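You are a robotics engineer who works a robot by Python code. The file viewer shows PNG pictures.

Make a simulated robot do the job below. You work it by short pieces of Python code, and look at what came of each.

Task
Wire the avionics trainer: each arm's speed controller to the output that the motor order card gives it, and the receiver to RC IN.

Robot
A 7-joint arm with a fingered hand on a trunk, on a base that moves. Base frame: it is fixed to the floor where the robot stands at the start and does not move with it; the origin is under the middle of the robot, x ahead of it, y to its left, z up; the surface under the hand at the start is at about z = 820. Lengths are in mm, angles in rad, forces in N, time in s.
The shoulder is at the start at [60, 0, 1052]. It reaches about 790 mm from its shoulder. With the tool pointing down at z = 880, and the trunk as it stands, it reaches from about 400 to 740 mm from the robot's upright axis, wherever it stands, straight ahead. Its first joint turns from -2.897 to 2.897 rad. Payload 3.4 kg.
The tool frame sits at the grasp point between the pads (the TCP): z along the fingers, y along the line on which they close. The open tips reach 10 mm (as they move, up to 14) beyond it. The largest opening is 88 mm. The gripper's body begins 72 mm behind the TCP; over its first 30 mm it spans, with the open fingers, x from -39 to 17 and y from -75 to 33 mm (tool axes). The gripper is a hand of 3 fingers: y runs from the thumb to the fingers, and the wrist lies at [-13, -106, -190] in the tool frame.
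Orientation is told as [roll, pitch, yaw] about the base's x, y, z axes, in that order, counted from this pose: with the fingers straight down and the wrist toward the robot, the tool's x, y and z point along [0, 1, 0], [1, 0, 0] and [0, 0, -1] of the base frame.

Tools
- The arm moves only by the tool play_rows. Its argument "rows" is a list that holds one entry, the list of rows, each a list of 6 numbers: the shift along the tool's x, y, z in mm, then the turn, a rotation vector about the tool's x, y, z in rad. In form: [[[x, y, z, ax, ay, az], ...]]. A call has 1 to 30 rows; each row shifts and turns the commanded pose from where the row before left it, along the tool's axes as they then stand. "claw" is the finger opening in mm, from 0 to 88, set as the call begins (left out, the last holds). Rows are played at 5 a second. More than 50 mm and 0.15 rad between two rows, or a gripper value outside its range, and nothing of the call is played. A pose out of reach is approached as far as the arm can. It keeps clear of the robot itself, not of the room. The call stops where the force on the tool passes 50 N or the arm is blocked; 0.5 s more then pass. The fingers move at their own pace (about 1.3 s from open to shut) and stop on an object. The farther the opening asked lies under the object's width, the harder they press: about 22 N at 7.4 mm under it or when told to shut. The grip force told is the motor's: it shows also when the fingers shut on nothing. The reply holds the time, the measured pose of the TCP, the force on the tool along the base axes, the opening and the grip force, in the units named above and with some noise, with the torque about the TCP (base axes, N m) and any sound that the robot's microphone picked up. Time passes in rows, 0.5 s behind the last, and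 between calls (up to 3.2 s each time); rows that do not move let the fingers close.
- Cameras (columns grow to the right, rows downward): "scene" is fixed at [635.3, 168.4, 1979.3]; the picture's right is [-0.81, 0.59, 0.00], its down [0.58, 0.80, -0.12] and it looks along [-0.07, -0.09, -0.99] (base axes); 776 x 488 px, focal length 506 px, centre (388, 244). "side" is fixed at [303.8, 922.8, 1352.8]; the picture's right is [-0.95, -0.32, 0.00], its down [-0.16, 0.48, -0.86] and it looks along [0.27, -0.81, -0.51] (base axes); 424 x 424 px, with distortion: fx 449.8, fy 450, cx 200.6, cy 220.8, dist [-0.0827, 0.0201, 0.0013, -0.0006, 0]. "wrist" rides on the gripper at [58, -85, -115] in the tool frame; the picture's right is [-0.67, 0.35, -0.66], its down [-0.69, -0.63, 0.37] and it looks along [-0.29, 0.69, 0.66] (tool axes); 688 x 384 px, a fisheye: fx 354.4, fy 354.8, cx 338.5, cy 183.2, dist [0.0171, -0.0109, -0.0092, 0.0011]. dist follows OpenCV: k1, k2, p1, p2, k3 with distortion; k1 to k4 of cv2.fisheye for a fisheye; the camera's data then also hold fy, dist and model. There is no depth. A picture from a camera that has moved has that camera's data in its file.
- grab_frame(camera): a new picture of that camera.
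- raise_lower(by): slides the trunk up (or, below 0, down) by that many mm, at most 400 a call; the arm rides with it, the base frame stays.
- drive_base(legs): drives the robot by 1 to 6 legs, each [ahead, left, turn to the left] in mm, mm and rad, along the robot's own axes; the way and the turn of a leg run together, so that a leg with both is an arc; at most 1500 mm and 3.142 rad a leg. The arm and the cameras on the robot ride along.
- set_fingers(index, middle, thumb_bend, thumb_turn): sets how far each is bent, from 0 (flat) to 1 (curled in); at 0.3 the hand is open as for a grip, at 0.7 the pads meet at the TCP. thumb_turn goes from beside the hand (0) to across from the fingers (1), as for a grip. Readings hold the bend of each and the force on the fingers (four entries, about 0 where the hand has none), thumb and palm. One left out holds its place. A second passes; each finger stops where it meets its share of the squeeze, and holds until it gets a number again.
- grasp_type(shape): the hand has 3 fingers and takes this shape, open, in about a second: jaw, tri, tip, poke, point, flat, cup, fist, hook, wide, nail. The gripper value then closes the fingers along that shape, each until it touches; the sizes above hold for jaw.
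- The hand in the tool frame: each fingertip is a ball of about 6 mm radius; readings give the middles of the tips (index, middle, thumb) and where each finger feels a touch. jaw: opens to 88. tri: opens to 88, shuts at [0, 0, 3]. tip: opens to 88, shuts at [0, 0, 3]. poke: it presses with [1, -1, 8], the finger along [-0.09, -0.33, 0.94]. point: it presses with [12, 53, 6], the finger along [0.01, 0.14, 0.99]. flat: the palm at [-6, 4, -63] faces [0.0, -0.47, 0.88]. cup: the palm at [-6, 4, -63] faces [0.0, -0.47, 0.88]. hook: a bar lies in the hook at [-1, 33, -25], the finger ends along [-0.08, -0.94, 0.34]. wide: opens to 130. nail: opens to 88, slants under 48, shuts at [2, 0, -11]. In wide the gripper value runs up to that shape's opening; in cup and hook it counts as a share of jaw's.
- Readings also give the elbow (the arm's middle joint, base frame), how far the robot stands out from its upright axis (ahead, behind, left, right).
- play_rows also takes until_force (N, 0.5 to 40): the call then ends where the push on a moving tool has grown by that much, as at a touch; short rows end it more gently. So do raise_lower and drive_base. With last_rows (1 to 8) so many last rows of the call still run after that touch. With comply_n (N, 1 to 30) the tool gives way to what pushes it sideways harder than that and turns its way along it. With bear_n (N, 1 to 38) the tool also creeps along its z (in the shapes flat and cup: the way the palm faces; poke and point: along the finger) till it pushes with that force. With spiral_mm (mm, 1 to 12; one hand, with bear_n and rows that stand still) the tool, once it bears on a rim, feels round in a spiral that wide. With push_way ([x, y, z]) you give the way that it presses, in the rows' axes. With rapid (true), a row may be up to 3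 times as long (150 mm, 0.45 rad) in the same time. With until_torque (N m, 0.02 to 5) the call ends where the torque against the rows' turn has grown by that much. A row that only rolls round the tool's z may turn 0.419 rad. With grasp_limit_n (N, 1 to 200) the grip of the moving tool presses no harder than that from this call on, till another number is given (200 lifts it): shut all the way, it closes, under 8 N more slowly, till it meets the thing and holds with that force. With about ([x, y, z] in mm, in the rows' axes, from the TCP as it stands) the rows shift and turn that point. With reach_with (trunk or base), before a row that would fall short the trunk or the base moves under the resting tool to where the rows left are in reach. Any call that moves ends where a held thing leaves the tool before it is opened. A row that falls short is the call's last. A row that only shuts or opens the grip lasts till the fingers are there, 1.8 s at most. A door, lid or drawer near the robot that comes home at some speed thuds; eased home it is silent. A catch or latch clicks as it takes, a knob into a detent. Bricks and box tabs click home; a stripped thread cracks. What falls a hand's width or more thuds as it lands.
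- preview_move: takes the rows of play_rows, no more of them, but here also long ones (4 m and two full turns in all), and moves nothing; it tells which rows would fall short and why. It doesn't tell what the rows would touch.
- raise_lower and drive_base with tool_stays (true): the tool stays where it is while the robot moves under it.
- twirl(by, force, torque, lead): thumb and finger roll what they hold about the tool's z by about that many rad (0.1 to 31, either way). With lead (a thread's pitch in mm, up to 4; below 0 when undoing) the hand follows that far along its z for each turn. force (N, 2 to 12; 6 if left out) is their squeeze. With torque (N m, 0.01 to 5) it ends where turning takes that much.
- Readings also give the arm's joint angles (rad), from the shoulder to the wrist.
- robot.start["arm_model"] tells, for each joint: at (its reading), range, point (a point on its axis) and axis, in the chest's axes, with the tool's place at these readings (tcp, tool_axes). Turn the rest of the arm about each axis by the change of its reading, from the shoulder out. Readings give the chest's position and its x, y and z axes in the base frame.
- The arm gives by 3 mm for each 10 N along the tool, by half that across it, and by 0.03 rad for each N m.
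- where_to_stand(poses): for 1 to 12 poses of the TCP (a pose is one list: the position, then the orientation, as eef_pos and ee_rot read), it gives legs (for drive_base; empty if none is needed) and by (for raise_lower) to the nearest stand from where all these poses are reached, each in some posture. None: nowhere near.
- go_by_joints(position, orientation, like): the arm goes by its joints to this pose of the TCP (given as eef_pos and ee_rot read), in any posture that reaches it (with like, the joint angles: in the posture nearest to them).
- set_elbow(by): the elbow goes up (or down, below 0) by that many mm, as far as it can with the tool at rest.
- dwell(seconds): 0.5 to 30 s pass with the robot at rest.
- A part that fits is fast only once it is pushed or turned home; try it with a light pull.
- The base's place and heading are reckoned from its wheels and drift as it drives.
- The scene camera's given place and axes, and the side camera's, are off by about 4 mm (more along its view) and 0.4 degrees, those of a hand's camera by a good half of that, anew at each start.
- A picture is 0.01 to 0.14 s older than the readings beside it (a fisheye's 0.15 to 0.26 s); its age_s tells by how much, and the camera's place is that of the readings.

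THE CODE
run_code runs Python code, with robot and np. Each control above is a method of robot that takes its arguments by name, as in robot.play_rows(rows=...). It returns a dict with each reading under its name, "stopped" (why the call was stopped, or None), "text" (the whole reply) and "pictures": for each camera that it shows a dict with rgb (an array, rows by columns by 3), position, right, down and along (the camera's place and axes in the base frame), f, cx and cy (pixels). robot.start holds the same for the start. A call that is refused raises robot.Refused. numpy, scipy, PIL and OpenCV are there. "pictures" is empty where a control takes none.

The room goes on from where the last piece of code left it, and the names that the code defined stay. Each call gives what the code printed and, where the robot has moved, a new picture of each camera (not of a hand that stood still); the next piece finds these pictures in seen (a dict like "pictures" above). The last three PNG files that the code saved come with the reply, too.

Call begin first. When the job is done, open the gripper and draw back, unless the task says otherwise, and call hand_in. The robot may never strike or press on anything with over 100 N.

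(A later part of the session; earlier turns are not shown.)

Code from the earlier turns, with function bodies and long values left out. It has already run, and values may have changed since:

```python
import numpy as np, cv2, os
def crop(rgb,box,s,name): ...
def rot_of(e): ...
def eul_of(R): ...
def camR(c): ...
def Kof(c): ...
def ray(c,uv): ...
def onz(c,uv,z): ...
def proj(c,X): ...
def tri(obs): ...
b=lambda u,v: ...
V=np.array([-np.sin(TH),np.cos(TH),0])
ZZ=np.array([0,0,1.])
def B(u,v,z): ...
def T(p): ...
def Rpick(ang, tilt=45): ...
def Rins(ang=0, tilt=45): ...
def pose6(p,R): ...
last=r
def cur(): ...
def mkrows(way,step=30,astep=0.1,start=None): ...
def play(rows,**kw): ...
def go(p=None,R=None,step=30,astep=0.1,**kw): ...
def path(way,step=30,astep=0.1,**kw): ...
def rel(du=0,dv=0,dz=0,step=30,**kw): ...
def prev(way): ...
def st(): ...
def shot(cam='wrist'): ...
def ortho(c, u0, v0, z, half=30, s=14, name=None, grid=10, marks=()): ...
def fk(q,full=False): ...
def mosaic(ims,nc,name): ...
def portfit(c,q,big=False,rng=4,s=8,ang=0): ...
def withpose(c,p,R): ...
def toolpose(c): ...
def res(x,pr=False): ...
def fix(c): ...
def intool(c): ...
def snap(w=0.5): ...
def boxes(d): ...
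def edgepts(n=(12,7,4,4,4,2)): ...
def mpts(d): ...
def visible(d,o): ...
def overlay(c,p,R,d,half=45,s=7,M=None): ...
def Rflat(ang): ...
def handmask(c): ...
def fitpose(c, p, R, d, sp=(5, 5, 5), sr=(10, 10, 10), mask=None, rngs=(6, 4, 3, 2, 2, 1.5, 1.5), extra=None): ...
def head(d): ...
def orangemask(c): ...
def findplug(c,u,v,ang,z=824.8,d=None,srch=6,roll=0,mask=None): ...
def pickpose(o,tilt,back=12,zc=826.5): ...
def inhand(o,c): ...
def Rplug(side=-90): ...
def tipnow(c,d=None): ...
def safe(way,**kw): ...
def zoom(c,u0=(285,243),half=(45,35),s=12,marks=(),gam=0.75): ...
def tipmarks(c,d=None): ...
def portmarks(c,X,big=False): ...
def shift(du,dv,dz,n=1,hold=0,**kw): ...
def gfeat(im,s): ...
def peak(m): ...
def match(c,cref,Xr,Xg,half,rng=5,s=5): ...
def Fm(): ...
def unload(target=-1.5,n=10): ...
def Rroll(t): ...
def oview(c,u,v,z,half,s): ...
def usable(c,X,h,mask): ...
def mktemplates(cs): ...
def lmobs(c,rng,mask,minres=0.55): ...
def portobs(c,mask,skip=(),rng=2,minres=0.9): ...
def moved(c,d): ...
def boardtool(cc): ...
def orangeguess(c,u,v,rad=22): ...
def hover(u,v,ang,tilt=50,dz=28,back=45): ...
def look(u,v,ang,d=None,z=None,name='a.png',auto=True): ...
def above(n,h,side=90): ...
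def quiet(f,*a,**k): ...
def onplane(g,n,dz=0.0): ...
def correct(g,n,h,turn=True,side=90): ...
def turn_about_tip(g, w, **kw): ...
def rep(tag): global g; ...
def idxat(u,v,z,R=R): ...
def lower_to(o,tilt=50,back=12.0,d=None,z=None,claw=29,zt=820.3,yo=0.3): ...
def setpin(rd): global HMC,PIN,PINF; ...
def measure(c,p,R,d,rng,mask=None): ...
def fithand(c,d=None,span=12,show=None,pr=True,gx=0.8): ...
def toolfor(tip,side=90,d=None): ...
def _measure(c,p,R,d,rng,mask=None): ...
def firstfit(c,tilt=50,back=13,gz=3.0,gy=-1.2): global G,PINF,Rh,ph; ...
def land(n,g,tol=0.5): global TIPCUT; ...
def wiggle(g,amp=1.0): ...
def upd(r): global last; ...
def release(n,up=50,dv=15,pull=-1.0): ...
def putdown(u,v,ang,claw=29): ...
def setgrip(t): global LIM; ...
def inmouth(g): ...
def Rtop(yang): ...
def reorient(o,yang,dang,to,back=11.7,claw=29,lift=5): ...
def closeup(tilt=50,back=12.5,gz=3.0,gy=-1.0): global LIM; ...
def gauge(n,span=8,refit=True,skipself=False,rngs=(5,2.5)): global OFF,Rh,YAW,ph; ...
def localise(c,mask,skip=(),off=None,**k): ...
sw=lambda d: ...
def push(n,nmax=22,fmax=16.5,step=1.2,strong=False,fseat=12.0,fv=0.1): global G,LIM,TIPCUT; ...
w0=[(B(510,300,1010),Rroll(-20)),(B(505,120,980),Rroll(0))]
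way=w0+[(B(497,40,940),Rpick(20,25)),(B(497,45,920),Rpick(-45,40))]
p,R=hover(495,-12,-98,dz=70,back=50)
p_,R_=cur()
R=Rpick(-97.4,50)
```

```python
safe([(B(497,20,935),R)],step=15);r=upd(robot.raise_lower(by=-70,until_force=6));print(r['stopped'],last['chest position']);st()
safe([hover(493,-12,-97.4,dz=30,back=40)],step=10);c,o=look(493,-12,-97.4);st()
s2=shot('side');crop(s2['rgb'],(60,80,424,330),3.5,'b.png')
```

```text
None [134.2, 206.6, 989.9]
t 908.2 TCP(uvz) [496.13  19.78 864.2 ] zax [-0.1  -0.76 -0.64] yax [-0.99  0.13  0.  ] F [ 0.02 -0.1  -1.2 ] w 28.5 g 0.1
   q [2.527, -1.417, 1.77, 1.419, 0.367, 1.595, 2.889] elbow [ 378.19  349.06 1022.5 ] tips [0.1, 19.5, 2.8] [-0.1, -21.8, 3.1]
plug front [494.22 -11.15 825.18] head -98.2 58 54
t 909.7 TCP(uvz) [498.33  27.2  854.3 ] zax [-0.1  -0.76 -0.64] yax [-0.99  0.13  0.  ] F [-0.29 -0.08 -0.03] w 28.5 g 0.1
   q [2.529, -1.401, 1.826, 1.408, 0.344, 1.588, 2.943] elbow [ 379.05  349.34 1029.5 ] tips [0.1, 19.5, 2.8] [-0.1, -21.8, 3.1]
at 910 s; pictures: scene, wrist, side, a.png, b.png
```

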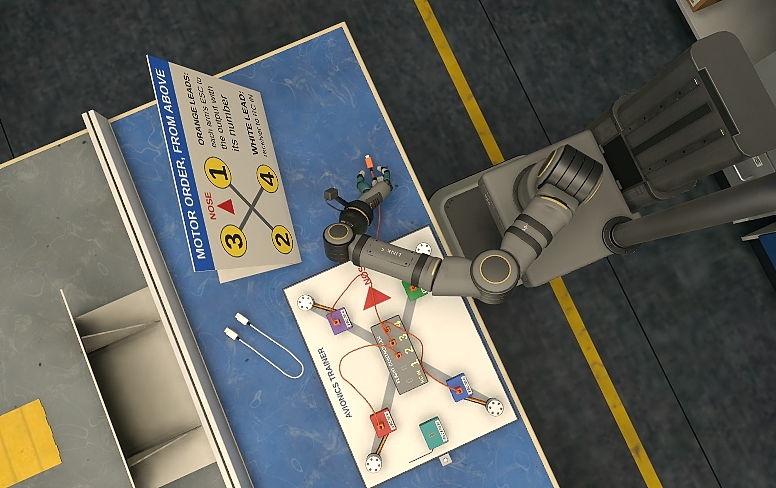

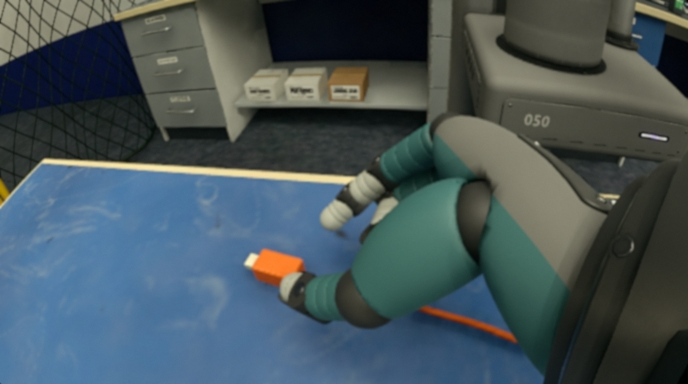

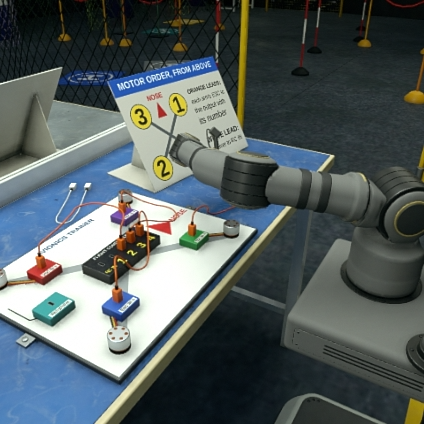

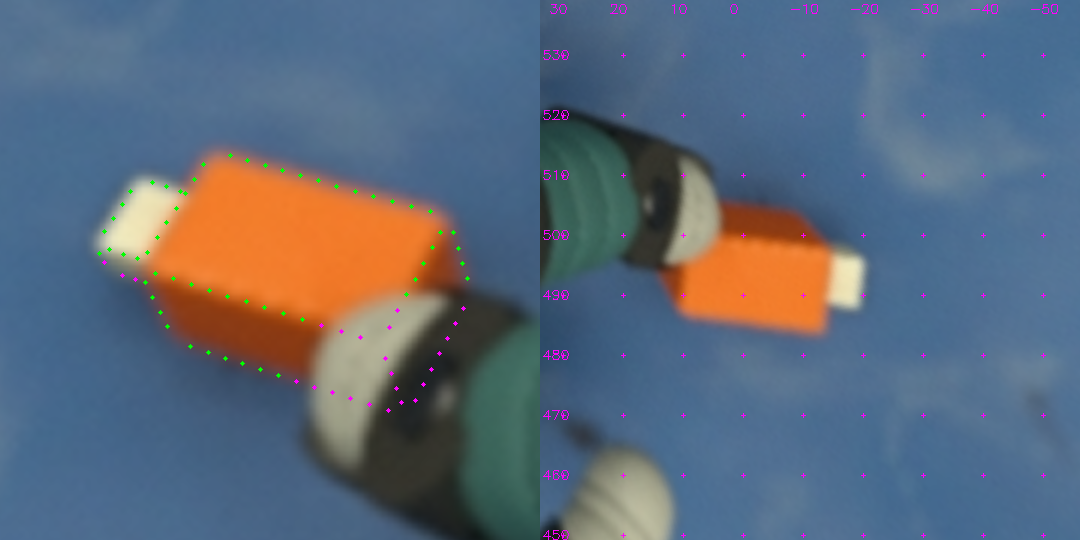

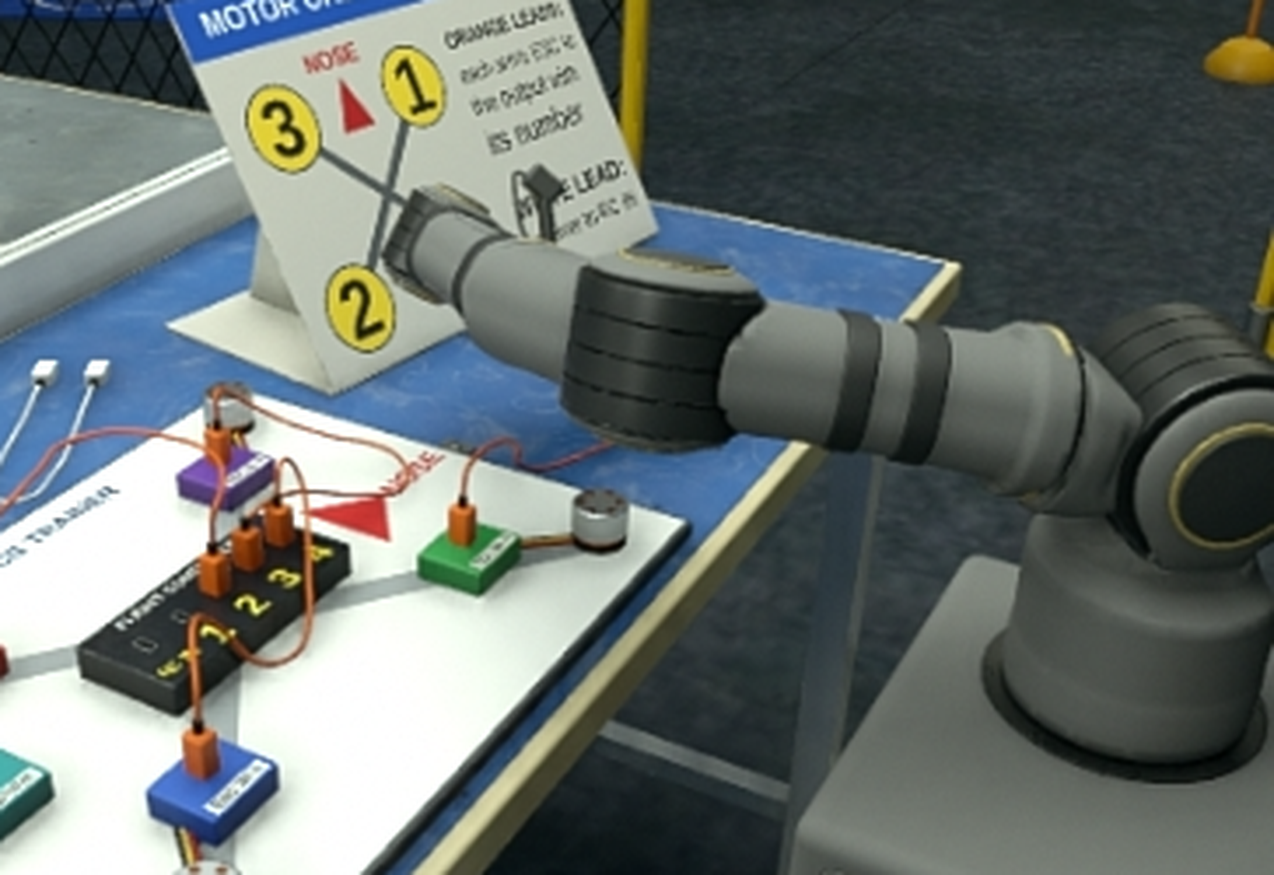

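```python
c,o=lower_to(o,tilt=50,back=12.5,yo=0.5)
c3,sh=closeup(50);mosaic(sh,1,'a.png')
```

```text
plug front [492.46 -11.78 825.21] head -97.6 63 55
residual [-1.77 -2.41 -7.29]
STOPPED: stopped in row 11: the force on the tool changed by as much as was ask
t 915.4 TCP(uvz) [494.44   1.74 830.  ] zax [-0.11 -0.75 -0.65] yax [-0.99  0.14 -0.  ] F [ 0.14 -1.78  2.29] w 31.1 g 0.0
   q [2.599, -1.454, 1.848, 1.386, 0.38, 1.534, 2.939] elbow [ 386.81  334.02 1013.4 ] tips [0.1, 19.5, 2.8] [-0.4, -21.1, 2.4]
touch [[-4.6, 21.6, 8.9], None, [-5.9, -23.1, 8.9]] [1.3, 0.1, 0.0, 0.1, 1.4, 0.0]
limit 22.0 grip 10.1
t 920.5 TCP(uvz) [494.12   0.85 840.2 ] zax [-0.11 -0.75 -0.65] yax [-0.99  0.14  0.  ] F [-0.22 -0.17  0.37] w 10.4 g 9.9
   q [2.595, -1.435, 1.829, 1.389, 0.37, 1.548, 2.922] elbow [ 385.83  332.38 1020.1 ] tips [0.3, 9.7, 3.0] [0.3, -11.5, 1.0]
touch [[0.0, 6.7, 2.5], None, [2.2, -6.6, 2.6]]
in hand [ 6.74 -2.6  11.51] pivot 51.2 width [-0.02 -1.    0.02] n 44 41 g [-11.92  -1.18   2.99] pin [ 0.82 -0.28  2.36]
at 921 s; pictures: scene, wrist, side, a.png
```

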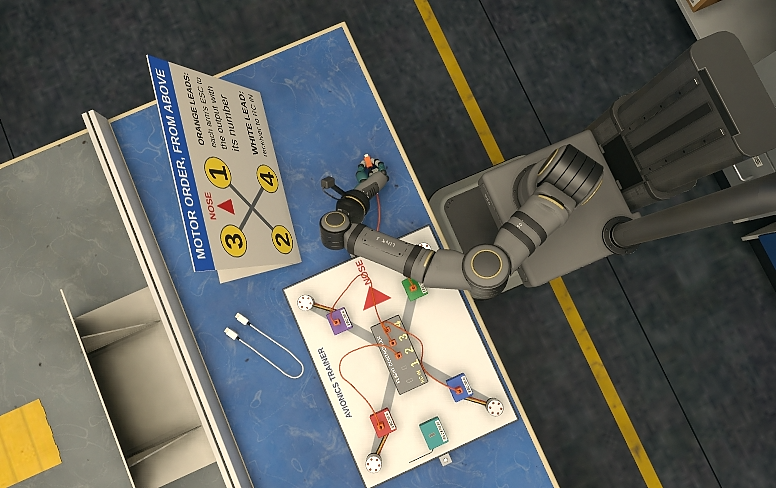

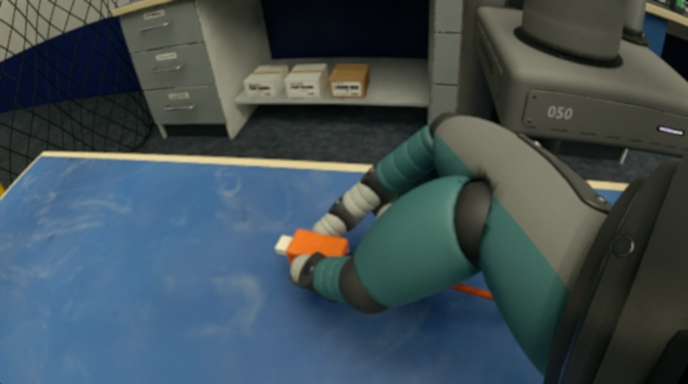

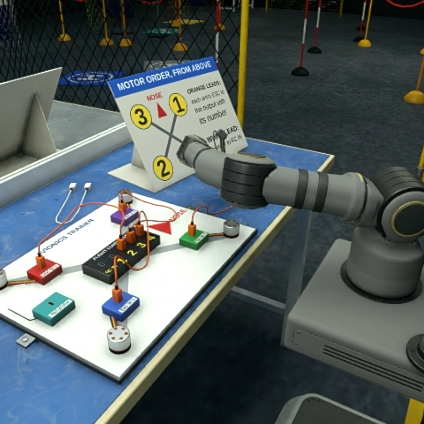

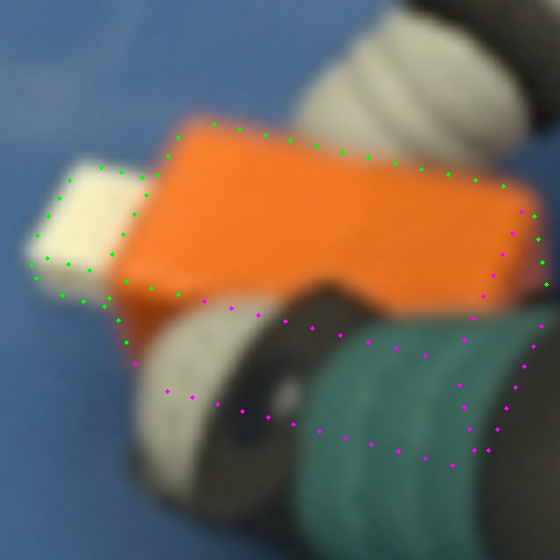

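```python
safe([(B(497,25,865),None)],step=10);r=upd(robot.raise_lower(by=62,until_force=5));print(r['stopped'],last['chest position']);st()
p,R=above('1',50)
way=[(B(520,110,980),Rpick(-70,40)),(B(560,210,1030),Rpick(-30,30)),(B(590,320,1040),Rpick(20,20)),(B(605,420,1020),Rpick(70,10)),(p+ZZ*45,Rroll(-15)),(p,R)]
print(prev(way+[above('1',-8)]))
r=safe(way[:4],step=15,astep=0.1,until_force=4);print(r['stopped']);st()
s=shot('scene');crop(s['rgb'],(270,200,550,488),4,'a.png');s2=shot('side');crop(s2['rgb'],(0,100,300,370),4,'c.png')
```

```text
None [133.4, 206.4, 1056.3]
t 926.3 TCP(uvz) [496.72  25.64 925.1 ] zax [-0.11 -0.75 -0.65] yax [-0.99  0.14 -0.  ] F [-0.63  0.58 -0.4 ] w 10.3 g 10.0
   q [2.532, -1.401, 1.798, 1.405, 0.356, 1.606, 2.918] elbow [ 377.54  349.74 1094.7 ] tips [-0.4, 11.2, 3.6] [1.3, -9.9, 1.9]
every row is in reach
fingertips at the last pose, as now bent (base frame): [[698.0, 321.0, 865.0], [692.0, 350.0, 910.0], [678.0, 327.0, 865.0]]
None
t 945.3 TCP(uvz) [ 603.29  420.83 1022.4 ] zax [ 0.06  0.16 -0.98] yax [ 0.94 -0.34  0.  ] F [-0.12  0.08 -0.1 ] w 9.8 g 9.8
   q [1.778, -0.372, 2.117, 1.77, -0.061, 0.592, 0.909] elbow [ 197.24  333.19 1291.  ] tips [-0.4, 11.2, 3.6] [-0.3, -10.7, 1.7]
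at 946 s; pictures: scene, wrist, side, a.png, c.png
```

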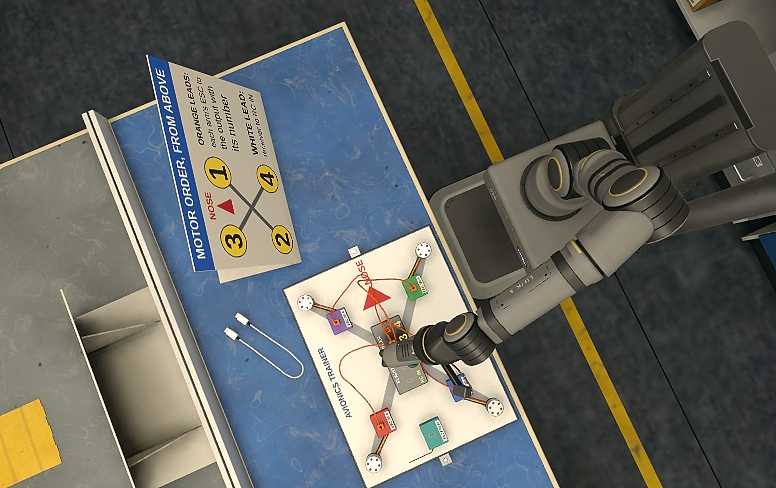

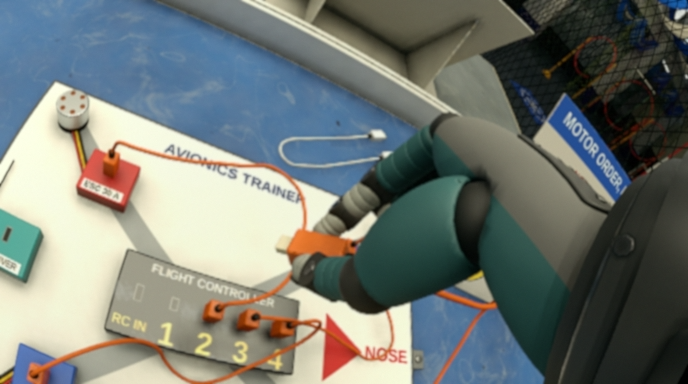

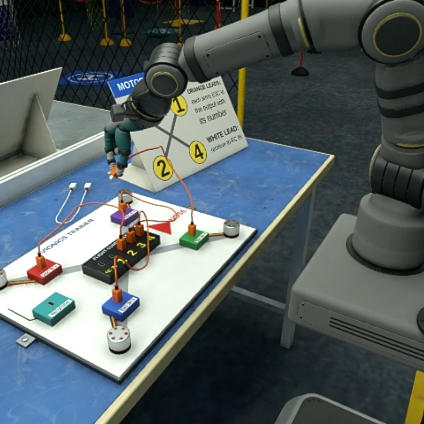

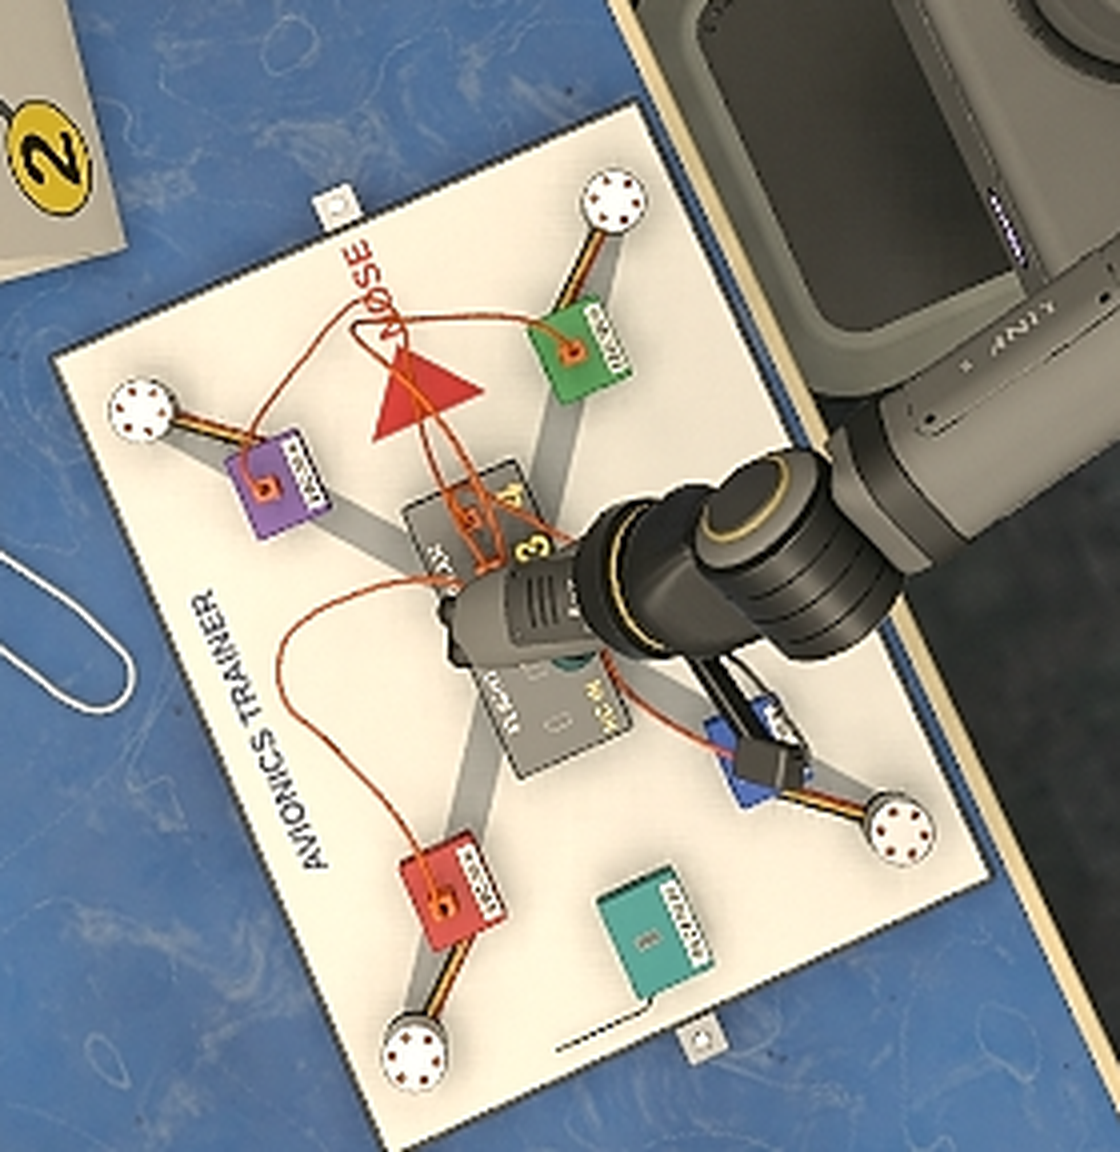

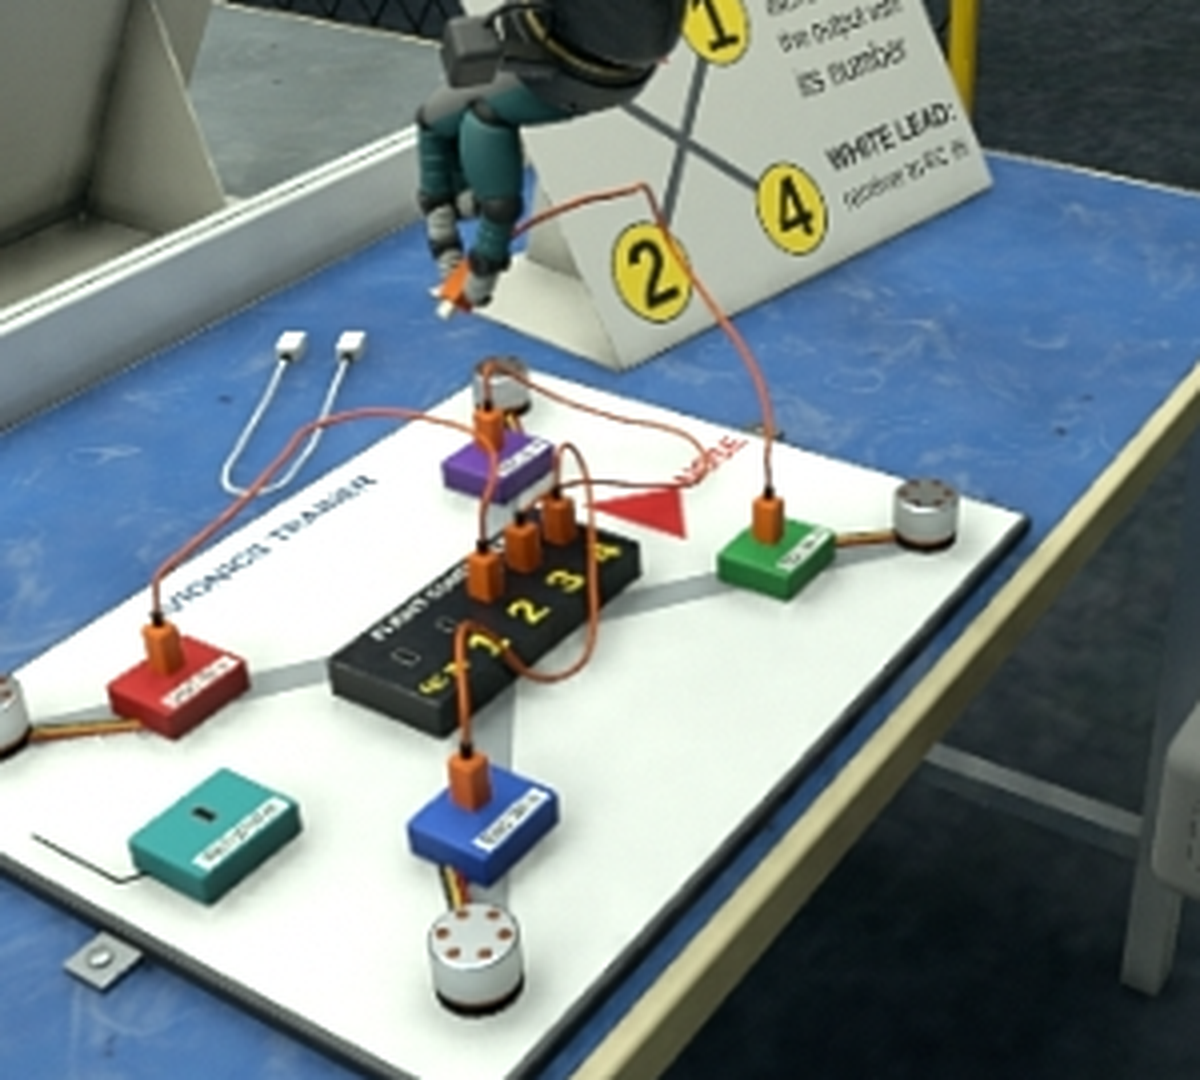

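```python
c=snap();sh=[];ph,Rh=fithand(c,span=24,show=sh);ph,Rh=fithand(c,span=8,show=sh);mosaic(sh,2,'a.png')
```

```text
in hand [ 6.97 -2.51 11.42] pivot 49.5 width [-0.02 -1.    0.01] n 47 45 g [-11.97  -1.03   2.95] pin [ 0.64 -0.17  2.44]
in hand [ 7.   -2.52 11.42] pivot 48.8 width [-0.03 -1.    0.01] n 48 43 g [-12.    -1.05   2.93] pin [ 0.52 -0.09  2.49]
at 946 s; pictures: scene, wrist, side, a.png
```

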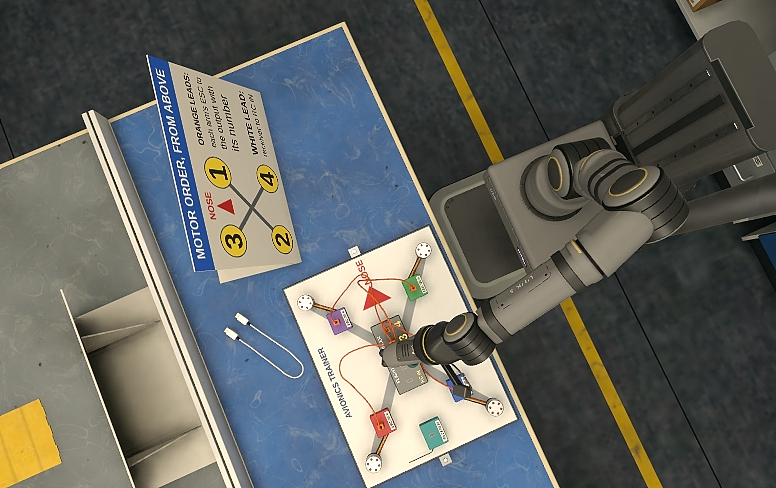

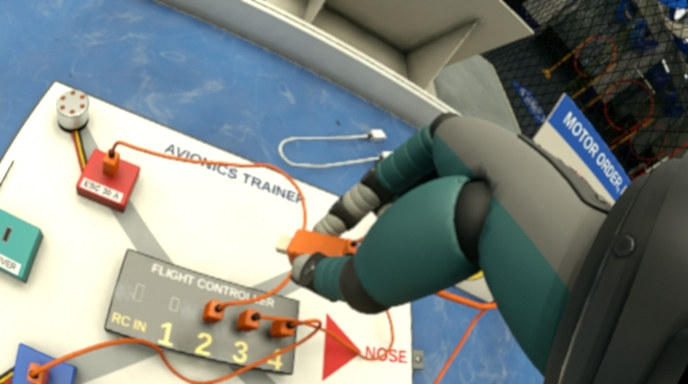

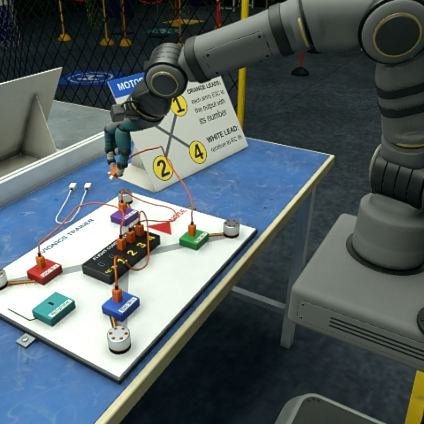

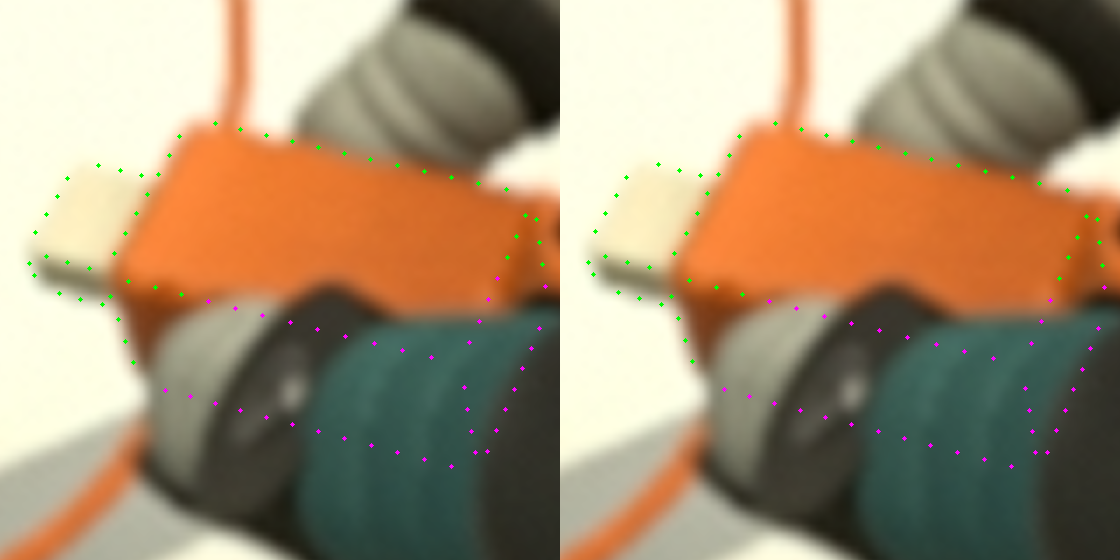

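```python
p,R=above('1',50)
r=safe([(p+ZZ*50+V*8,Rroll(-15)),(p+ZZ*15+V*3,R),(p,R)],step=10,astep=0.08,until_force=4);print(r['stopped']);st()
g=gauge('1',rngs=(8,5,2.5));mosaic([g['im']],1,'a.png');s2=shot('side');crop(s2['rgb'],(0,130,300,400),4,'c.png')
p_,R_=cur();print('camera',T(p_+R_@[58,-85,-115]))
```

```text
None
t 951.3 TCP(uvz) [607.02 462.41 923.3 ] zax [-0.01 -0.66 -0.75] yax [ 1.   -0.01  0.  ] F [-0.01 -0.41 -0.3 ] w 9.9 g 9.9
   q [1.794, -1.077, 2.166, 1.29, -0.131, 0.962, 0.604] elbow [ 226.3   454.28 1161.  ] tips [-0.8, 9.6, 3.0] [1.3, -10.8, 2.5]
loc n 12 med px 0.13 max 0.5 d [  3.54  -8.59  -0.27  -1.44   2.33 -12.02] sd [0.13 0.2  0.23 0.72]
in hand [ 7.38 -1.97 11.77] pivot 48.3 width [ 0.02 -1.   -0.01] n 44 38 g [-12.47  -0.47   2.86] pin [ 0.39 -0.26  2.6 ]
tip-port [ 2.86 -0.14 48.56] axis [ 0.01  0.01 -1.  ] width [-1.    0.05 -0.01] F [ 0.04  0.29 -0.27]
camera [523.6  582.94 971.55]
at 952 s; pictures: scene, wrist, side, a.png, c.png
```

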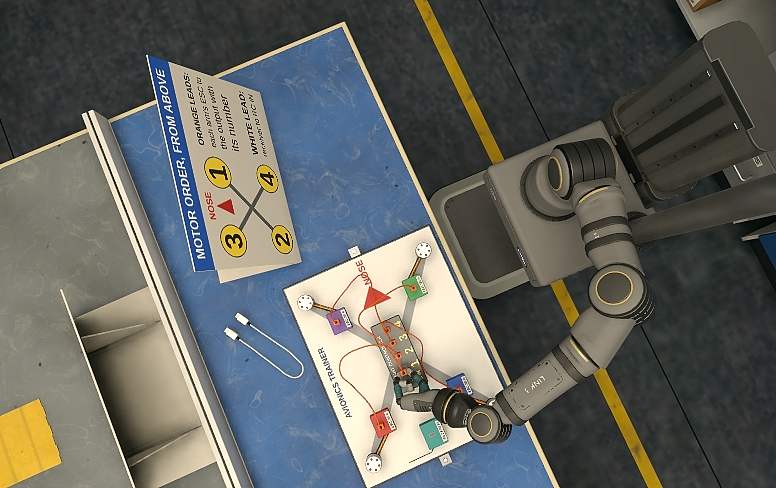

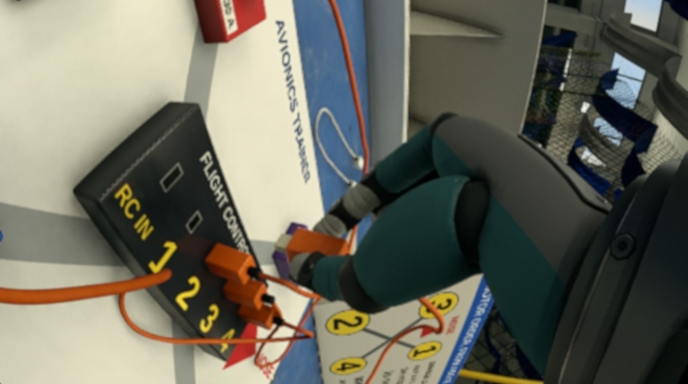

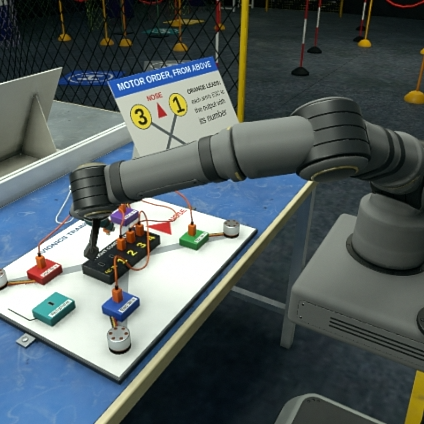

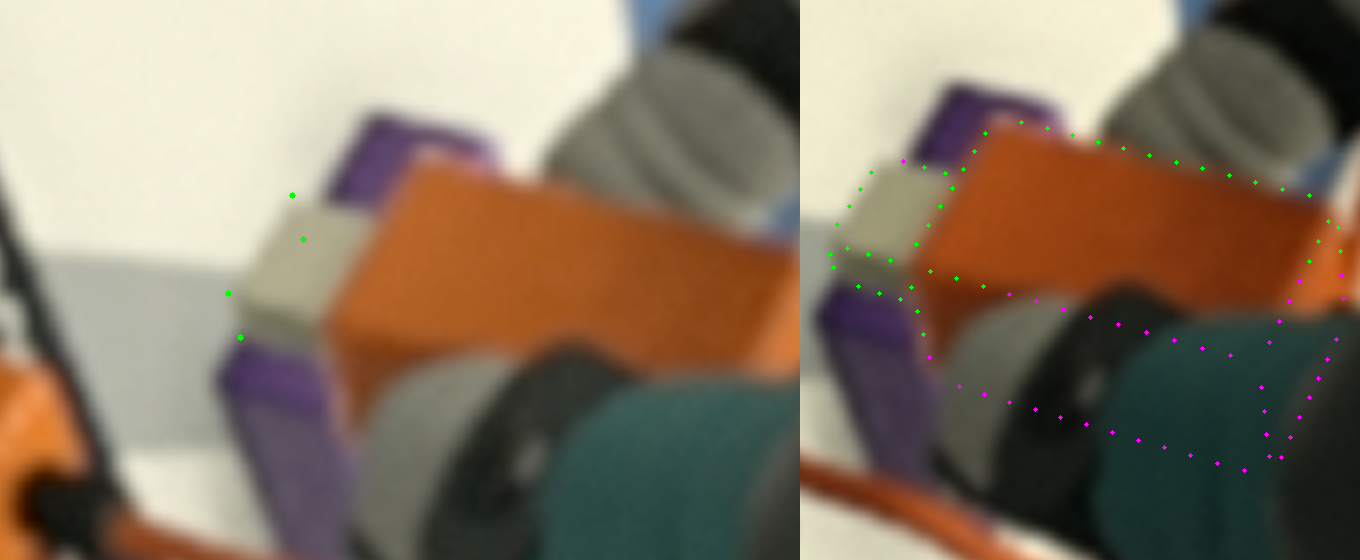

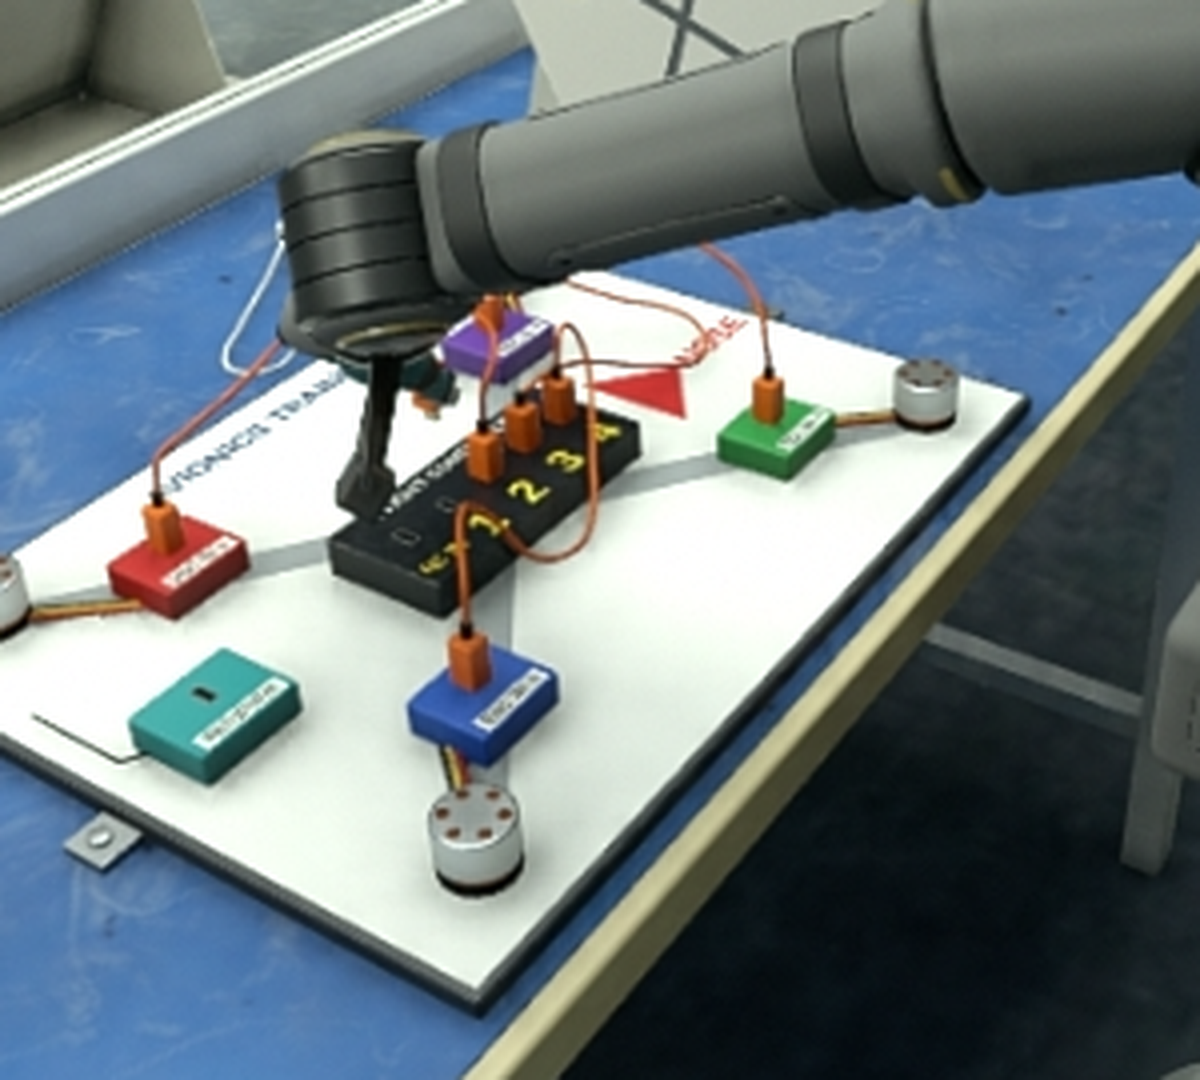

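```python
quiet(lambda:upd(robot.set_elbow(by=100)));st();g=gauge('1',rngs=(8,5,2.5))
correct(g,'1',14);g=gauge('1');im=g['im'];correct(g,'1',4);g=gauge('1',4);st();mosaic([im,g['im']],1,'a.png')
```

```text
t 952.9 TCP(uvz) [606.23 461.83 923.3 ] zax [-0.01 -0.66 -0.75] yax [ 1.   -0.01  0.  ] F [-0.27 -0.67  0.9 ] w 9.8 g 9.8
   q [1.99, -0.913, 2.546, 1.286, -0.552, 1.033, 0.824] elbow [ 259.04  424.33 1190.3 ] tips [-0.8, 10.9, 2.2] [1.3, -10.8, 2.5]
loc n 12 med px 0.16 max 0.5 d [  5.03  -7.55   0.62  -1.31   0.67 -12.15] sd [0.13 0.21 0.23 0.72]
in hand [ 7.17 -2.18 11.76] pivot 48.8 width [ 0.01 -1.   -0.  ] n 42 38 g [-12.38  -0.74   2.95] pin [ 0.42 -0.16  2.54]
tip-port [ 2.22  0.45 48.83] axis [ 0.01 -0.   -1.  ] width [-1.    0.03 -0.01] F [ 0.04  0.18 -0.22]
loc n 9 med px 0.28 max 0.9 d [  4.61  -6.68  -0.36  -0.98   1.17 -12.69] sd [0.12 0.19 0.21 0.76]
in hand [ 7.11 -2.33 11.65] pivot 49.0 width [ 0.01 -1.   -0.01] n 39 33 g [-12.28  -0.8    2.91] pin [ 0.43 -0.15  2.53]
tip-port [-0.39 -2.62 12.13] axis [-0.   -0.01 -1.  ] width [-1.    0.01  0.  ] F [-0.08  0.35 -0.43]
loc n 5 med px 0.42 max 0.5 d [  3.48  -7.43   0.68  -0.6    1.62 -13.71] sd [0.15 0.32 0.26 1.16]
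in hand [ 7.05 -2.21 11.74] pivot 49.8 width [ 0.02 -1.    0.  ] n 41 37 g [-12.32  -0.87   2.86] pin [ 0.46 -0.17  2.52]
tip-port [-0.26 -0.26  4.55] axis [ 0.01 -0.01 -1.  ] width [-1.    0.   -0.01] F [ 0.1  -0.02 -0.15]
t 957.6 TCP(uvz) [604.5  461.77 879.2 ] zax [ 0.01 -0.65 -0.76] yax [ 1.    0.02 -0.  ] F [ 0.1  -0.02 -0.15] w 9.8 g 10.3
   q [1.833, -1.089, 2.288, 1.34, -0.244, 0.871, 0.719] elbow [ 237.25  454.66 1156.1 ] tips [-0.8, 10.9, 2.2] [1.3, -10.8, 2.5]
at 958 s; pictures: scene, wrist, side, a.png
```

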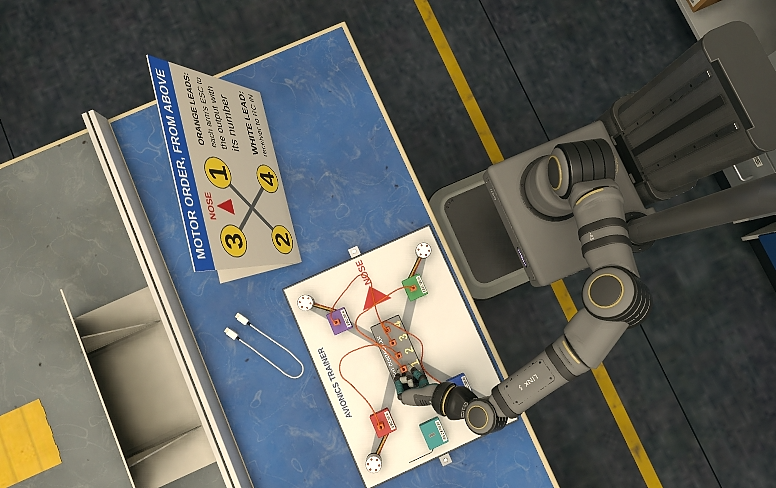

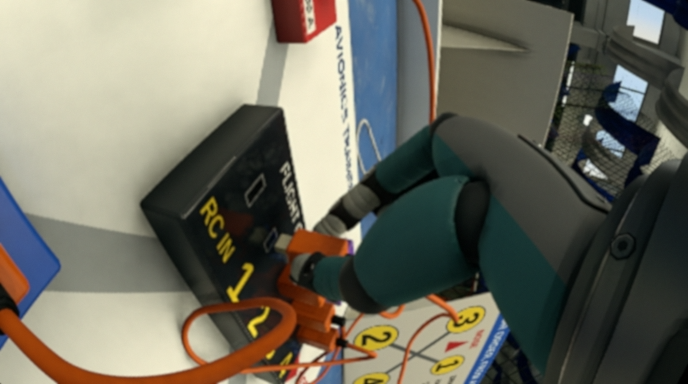

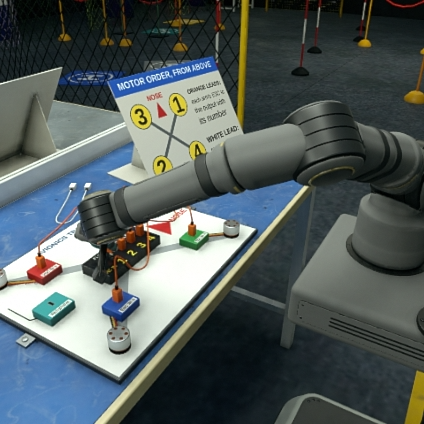

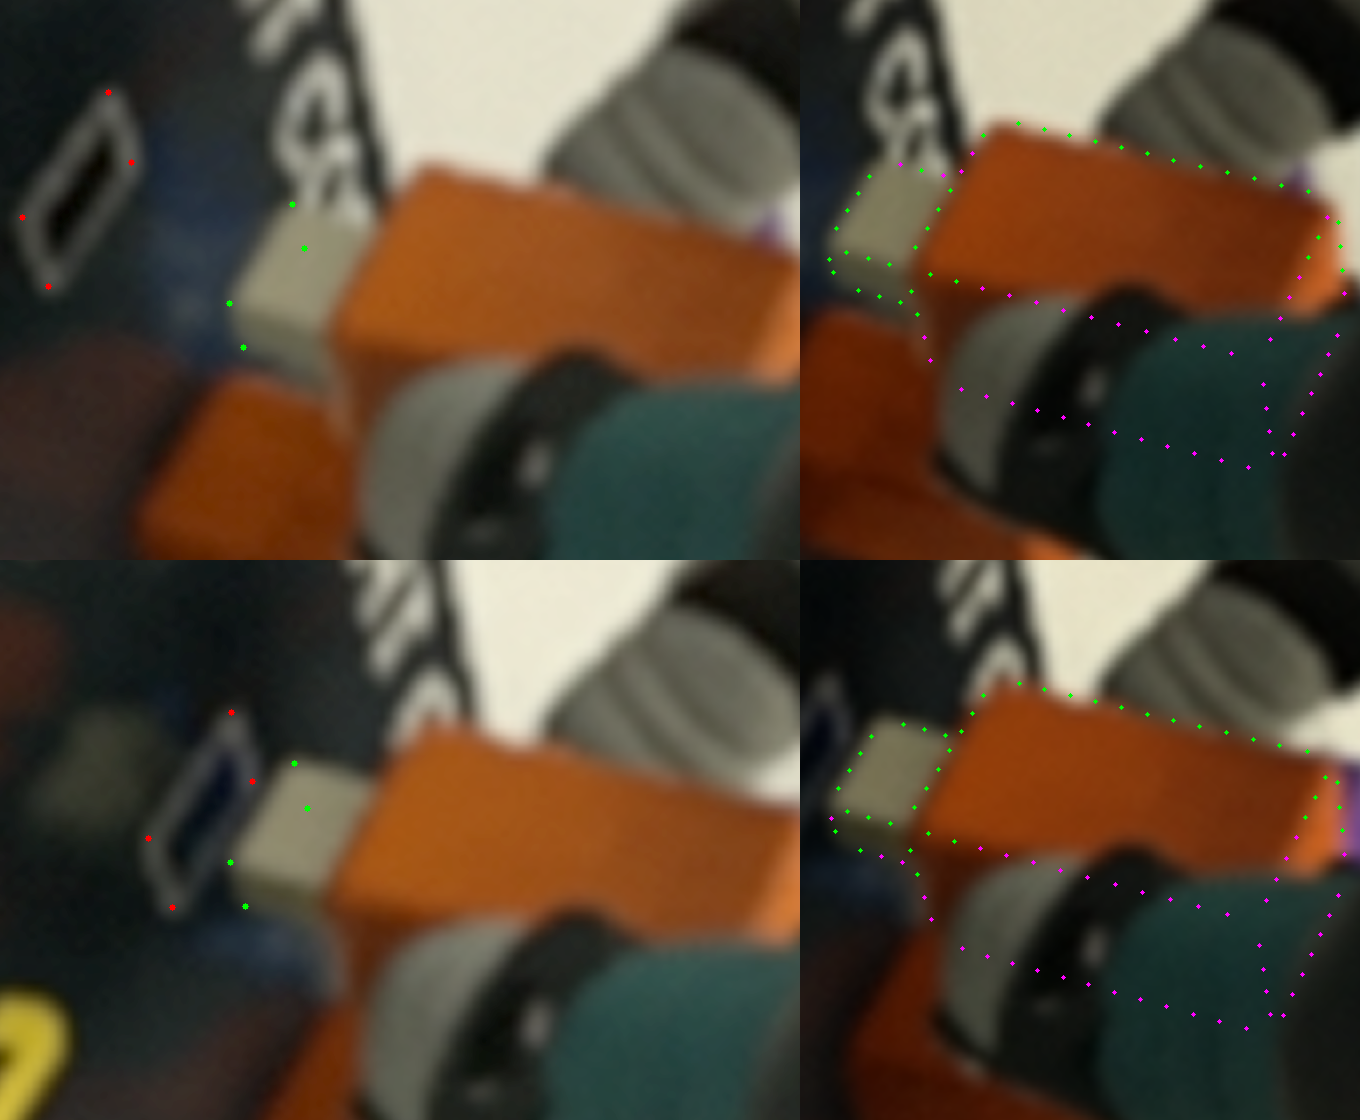

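```python
g=land('1',g);st()
if np.hypot(*g['e'][:2])<1.6 and g['e'][2]<-0.25: ok=push('1');print(ok);st()
```

```text
tip [-0.09  0.49  1.62] axis [ 0.   -0.01]
  tip [-0.03  0.49  1.42] axis [0. 0.]
  tip [0.34 0.41 1.79] axis [0.   0.02]
  tip [-0.11 -0.03  1.23] axis [0.02 0.05]
loc n 5 med px 0.31 max 0.5 d [  3.4   -6.95   0.37  -0.5    1.9  -14.96] sd [0.14 0.3  0.25 1.13]
in hand [ 7.81 -2.29 11.78] pivot 46.1 width [ 0.02 -1.    0.01] n 34 27 g [-12.61  -1.1    2.9 ] pin [ 0.33 -0.1   2.71]
tip-port [ 0.35  0.05 -0.66] axis [ 0.01  0.05 -1.  ] width [-1.    0.   -0.01] F [-0.42  0.29 -0.19]
pinch [ 1.16  1.9  19.76]
t 964.6 TCP(uvz) [606.5  460.05 875.  ] zax [ 0.01 -0.65 -0.76] yax [ 1.    0.02 -0.  ] F [-0.42  0.29 -0.19] w 9.8 g 9.7
   q [1.834, -1.101, 2.286, 1.339, -0.237, 0.862, 0.723] elbow [ 237.94  457.67 1152.6 ] tips [1.4, 10.2, 2.3] [0.5, -10.6, 3.5]
0 F [ 0.24 -0.04  2.36] tip [-0.14  0.23 -0.71] axis [0.01 0.01] gx -11.8 grip 17.0 
1 F [0.09 0.16 3.18] tip [ 0.1  -0.14 -0.74] axis [0.   0.01] gx -11.4 grip 10.8 
2 F [0.35 0.01 4.96] tip [ 0.23 -0.41 -1.15] axis [0.   0.02] gx -11.1 grip 10.6 
  rocked [-1.59  0.1   2.83]
3 F [-1.96  0.51  3.43] tip [ 0.57 -0.29 -2.27] axis [0.02 0.04] gx -11.2 grip 10.3 
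4 F [-1.05  0.62  5.52] tip [ 0.4  -0.54 -2.33] axis [0.02 0.05] gx -11.0 grip 10.9 
5 F [0.22 0.59 8.61] tip [ 0.06  0.1  -2.69] axis [0.   0.04] gx -10.4 grip 18.5 
6 F [-0.73  0.04  8.38] tip [ 0.2   0.01 -3.02] axis [0.01 0.03] gx -10.2 grip 18.0 
7 F [-1.32  0.24  7.47] tip [-0.15  0.78 -4.46] axis [-0.01  0.06] gx -10.0 grip 18.2 
8 F [-2.41  1.37  8.19] tip [ 0.19 -0.01 -5.74] axis [0.02 0.04] gx -10.0 grip 17.9 [(984.9, 'snap')]
9 F [-0.82  1.67  9.94] tip [-0.04  0.19 -6.43] axis [0.02 0.  ] gx -10.0 grip 18.0 [(984.9, 'snap')]
10 F [-0.26  2.15 11.46] tip [-0.04  0.26 -6.59] axis [ 0.02 -0.02] gx -9.8 grip 18.1 [(984.9, 'snap')]
11 F [-0.88  2.15 13.71] tip [-0.11  0.72 -6.61] axis [0.   0.01] gx -9.4 grip 17.6 [(984.9, 'snap')]
True
t 991.1 TCP(uvz) [605.26 462.04 864.8 ] zax [ 0.02 -0.66 -0.75] yax [1.   0.03 0.  ] F [-0.72  2.07 14.48] w 9.9 g 18.2
   q [1.822, -1.133, 2.276, 1.342, -0.223, 0.841, 0.735] elbow [ 235.83  457.53 1145.3 ] tips [0.3, 10.0, 2.4] [1.4, -9.9, 2.0]
at 991 s; pictures: scene, wrist, side, a.png, c.png
```

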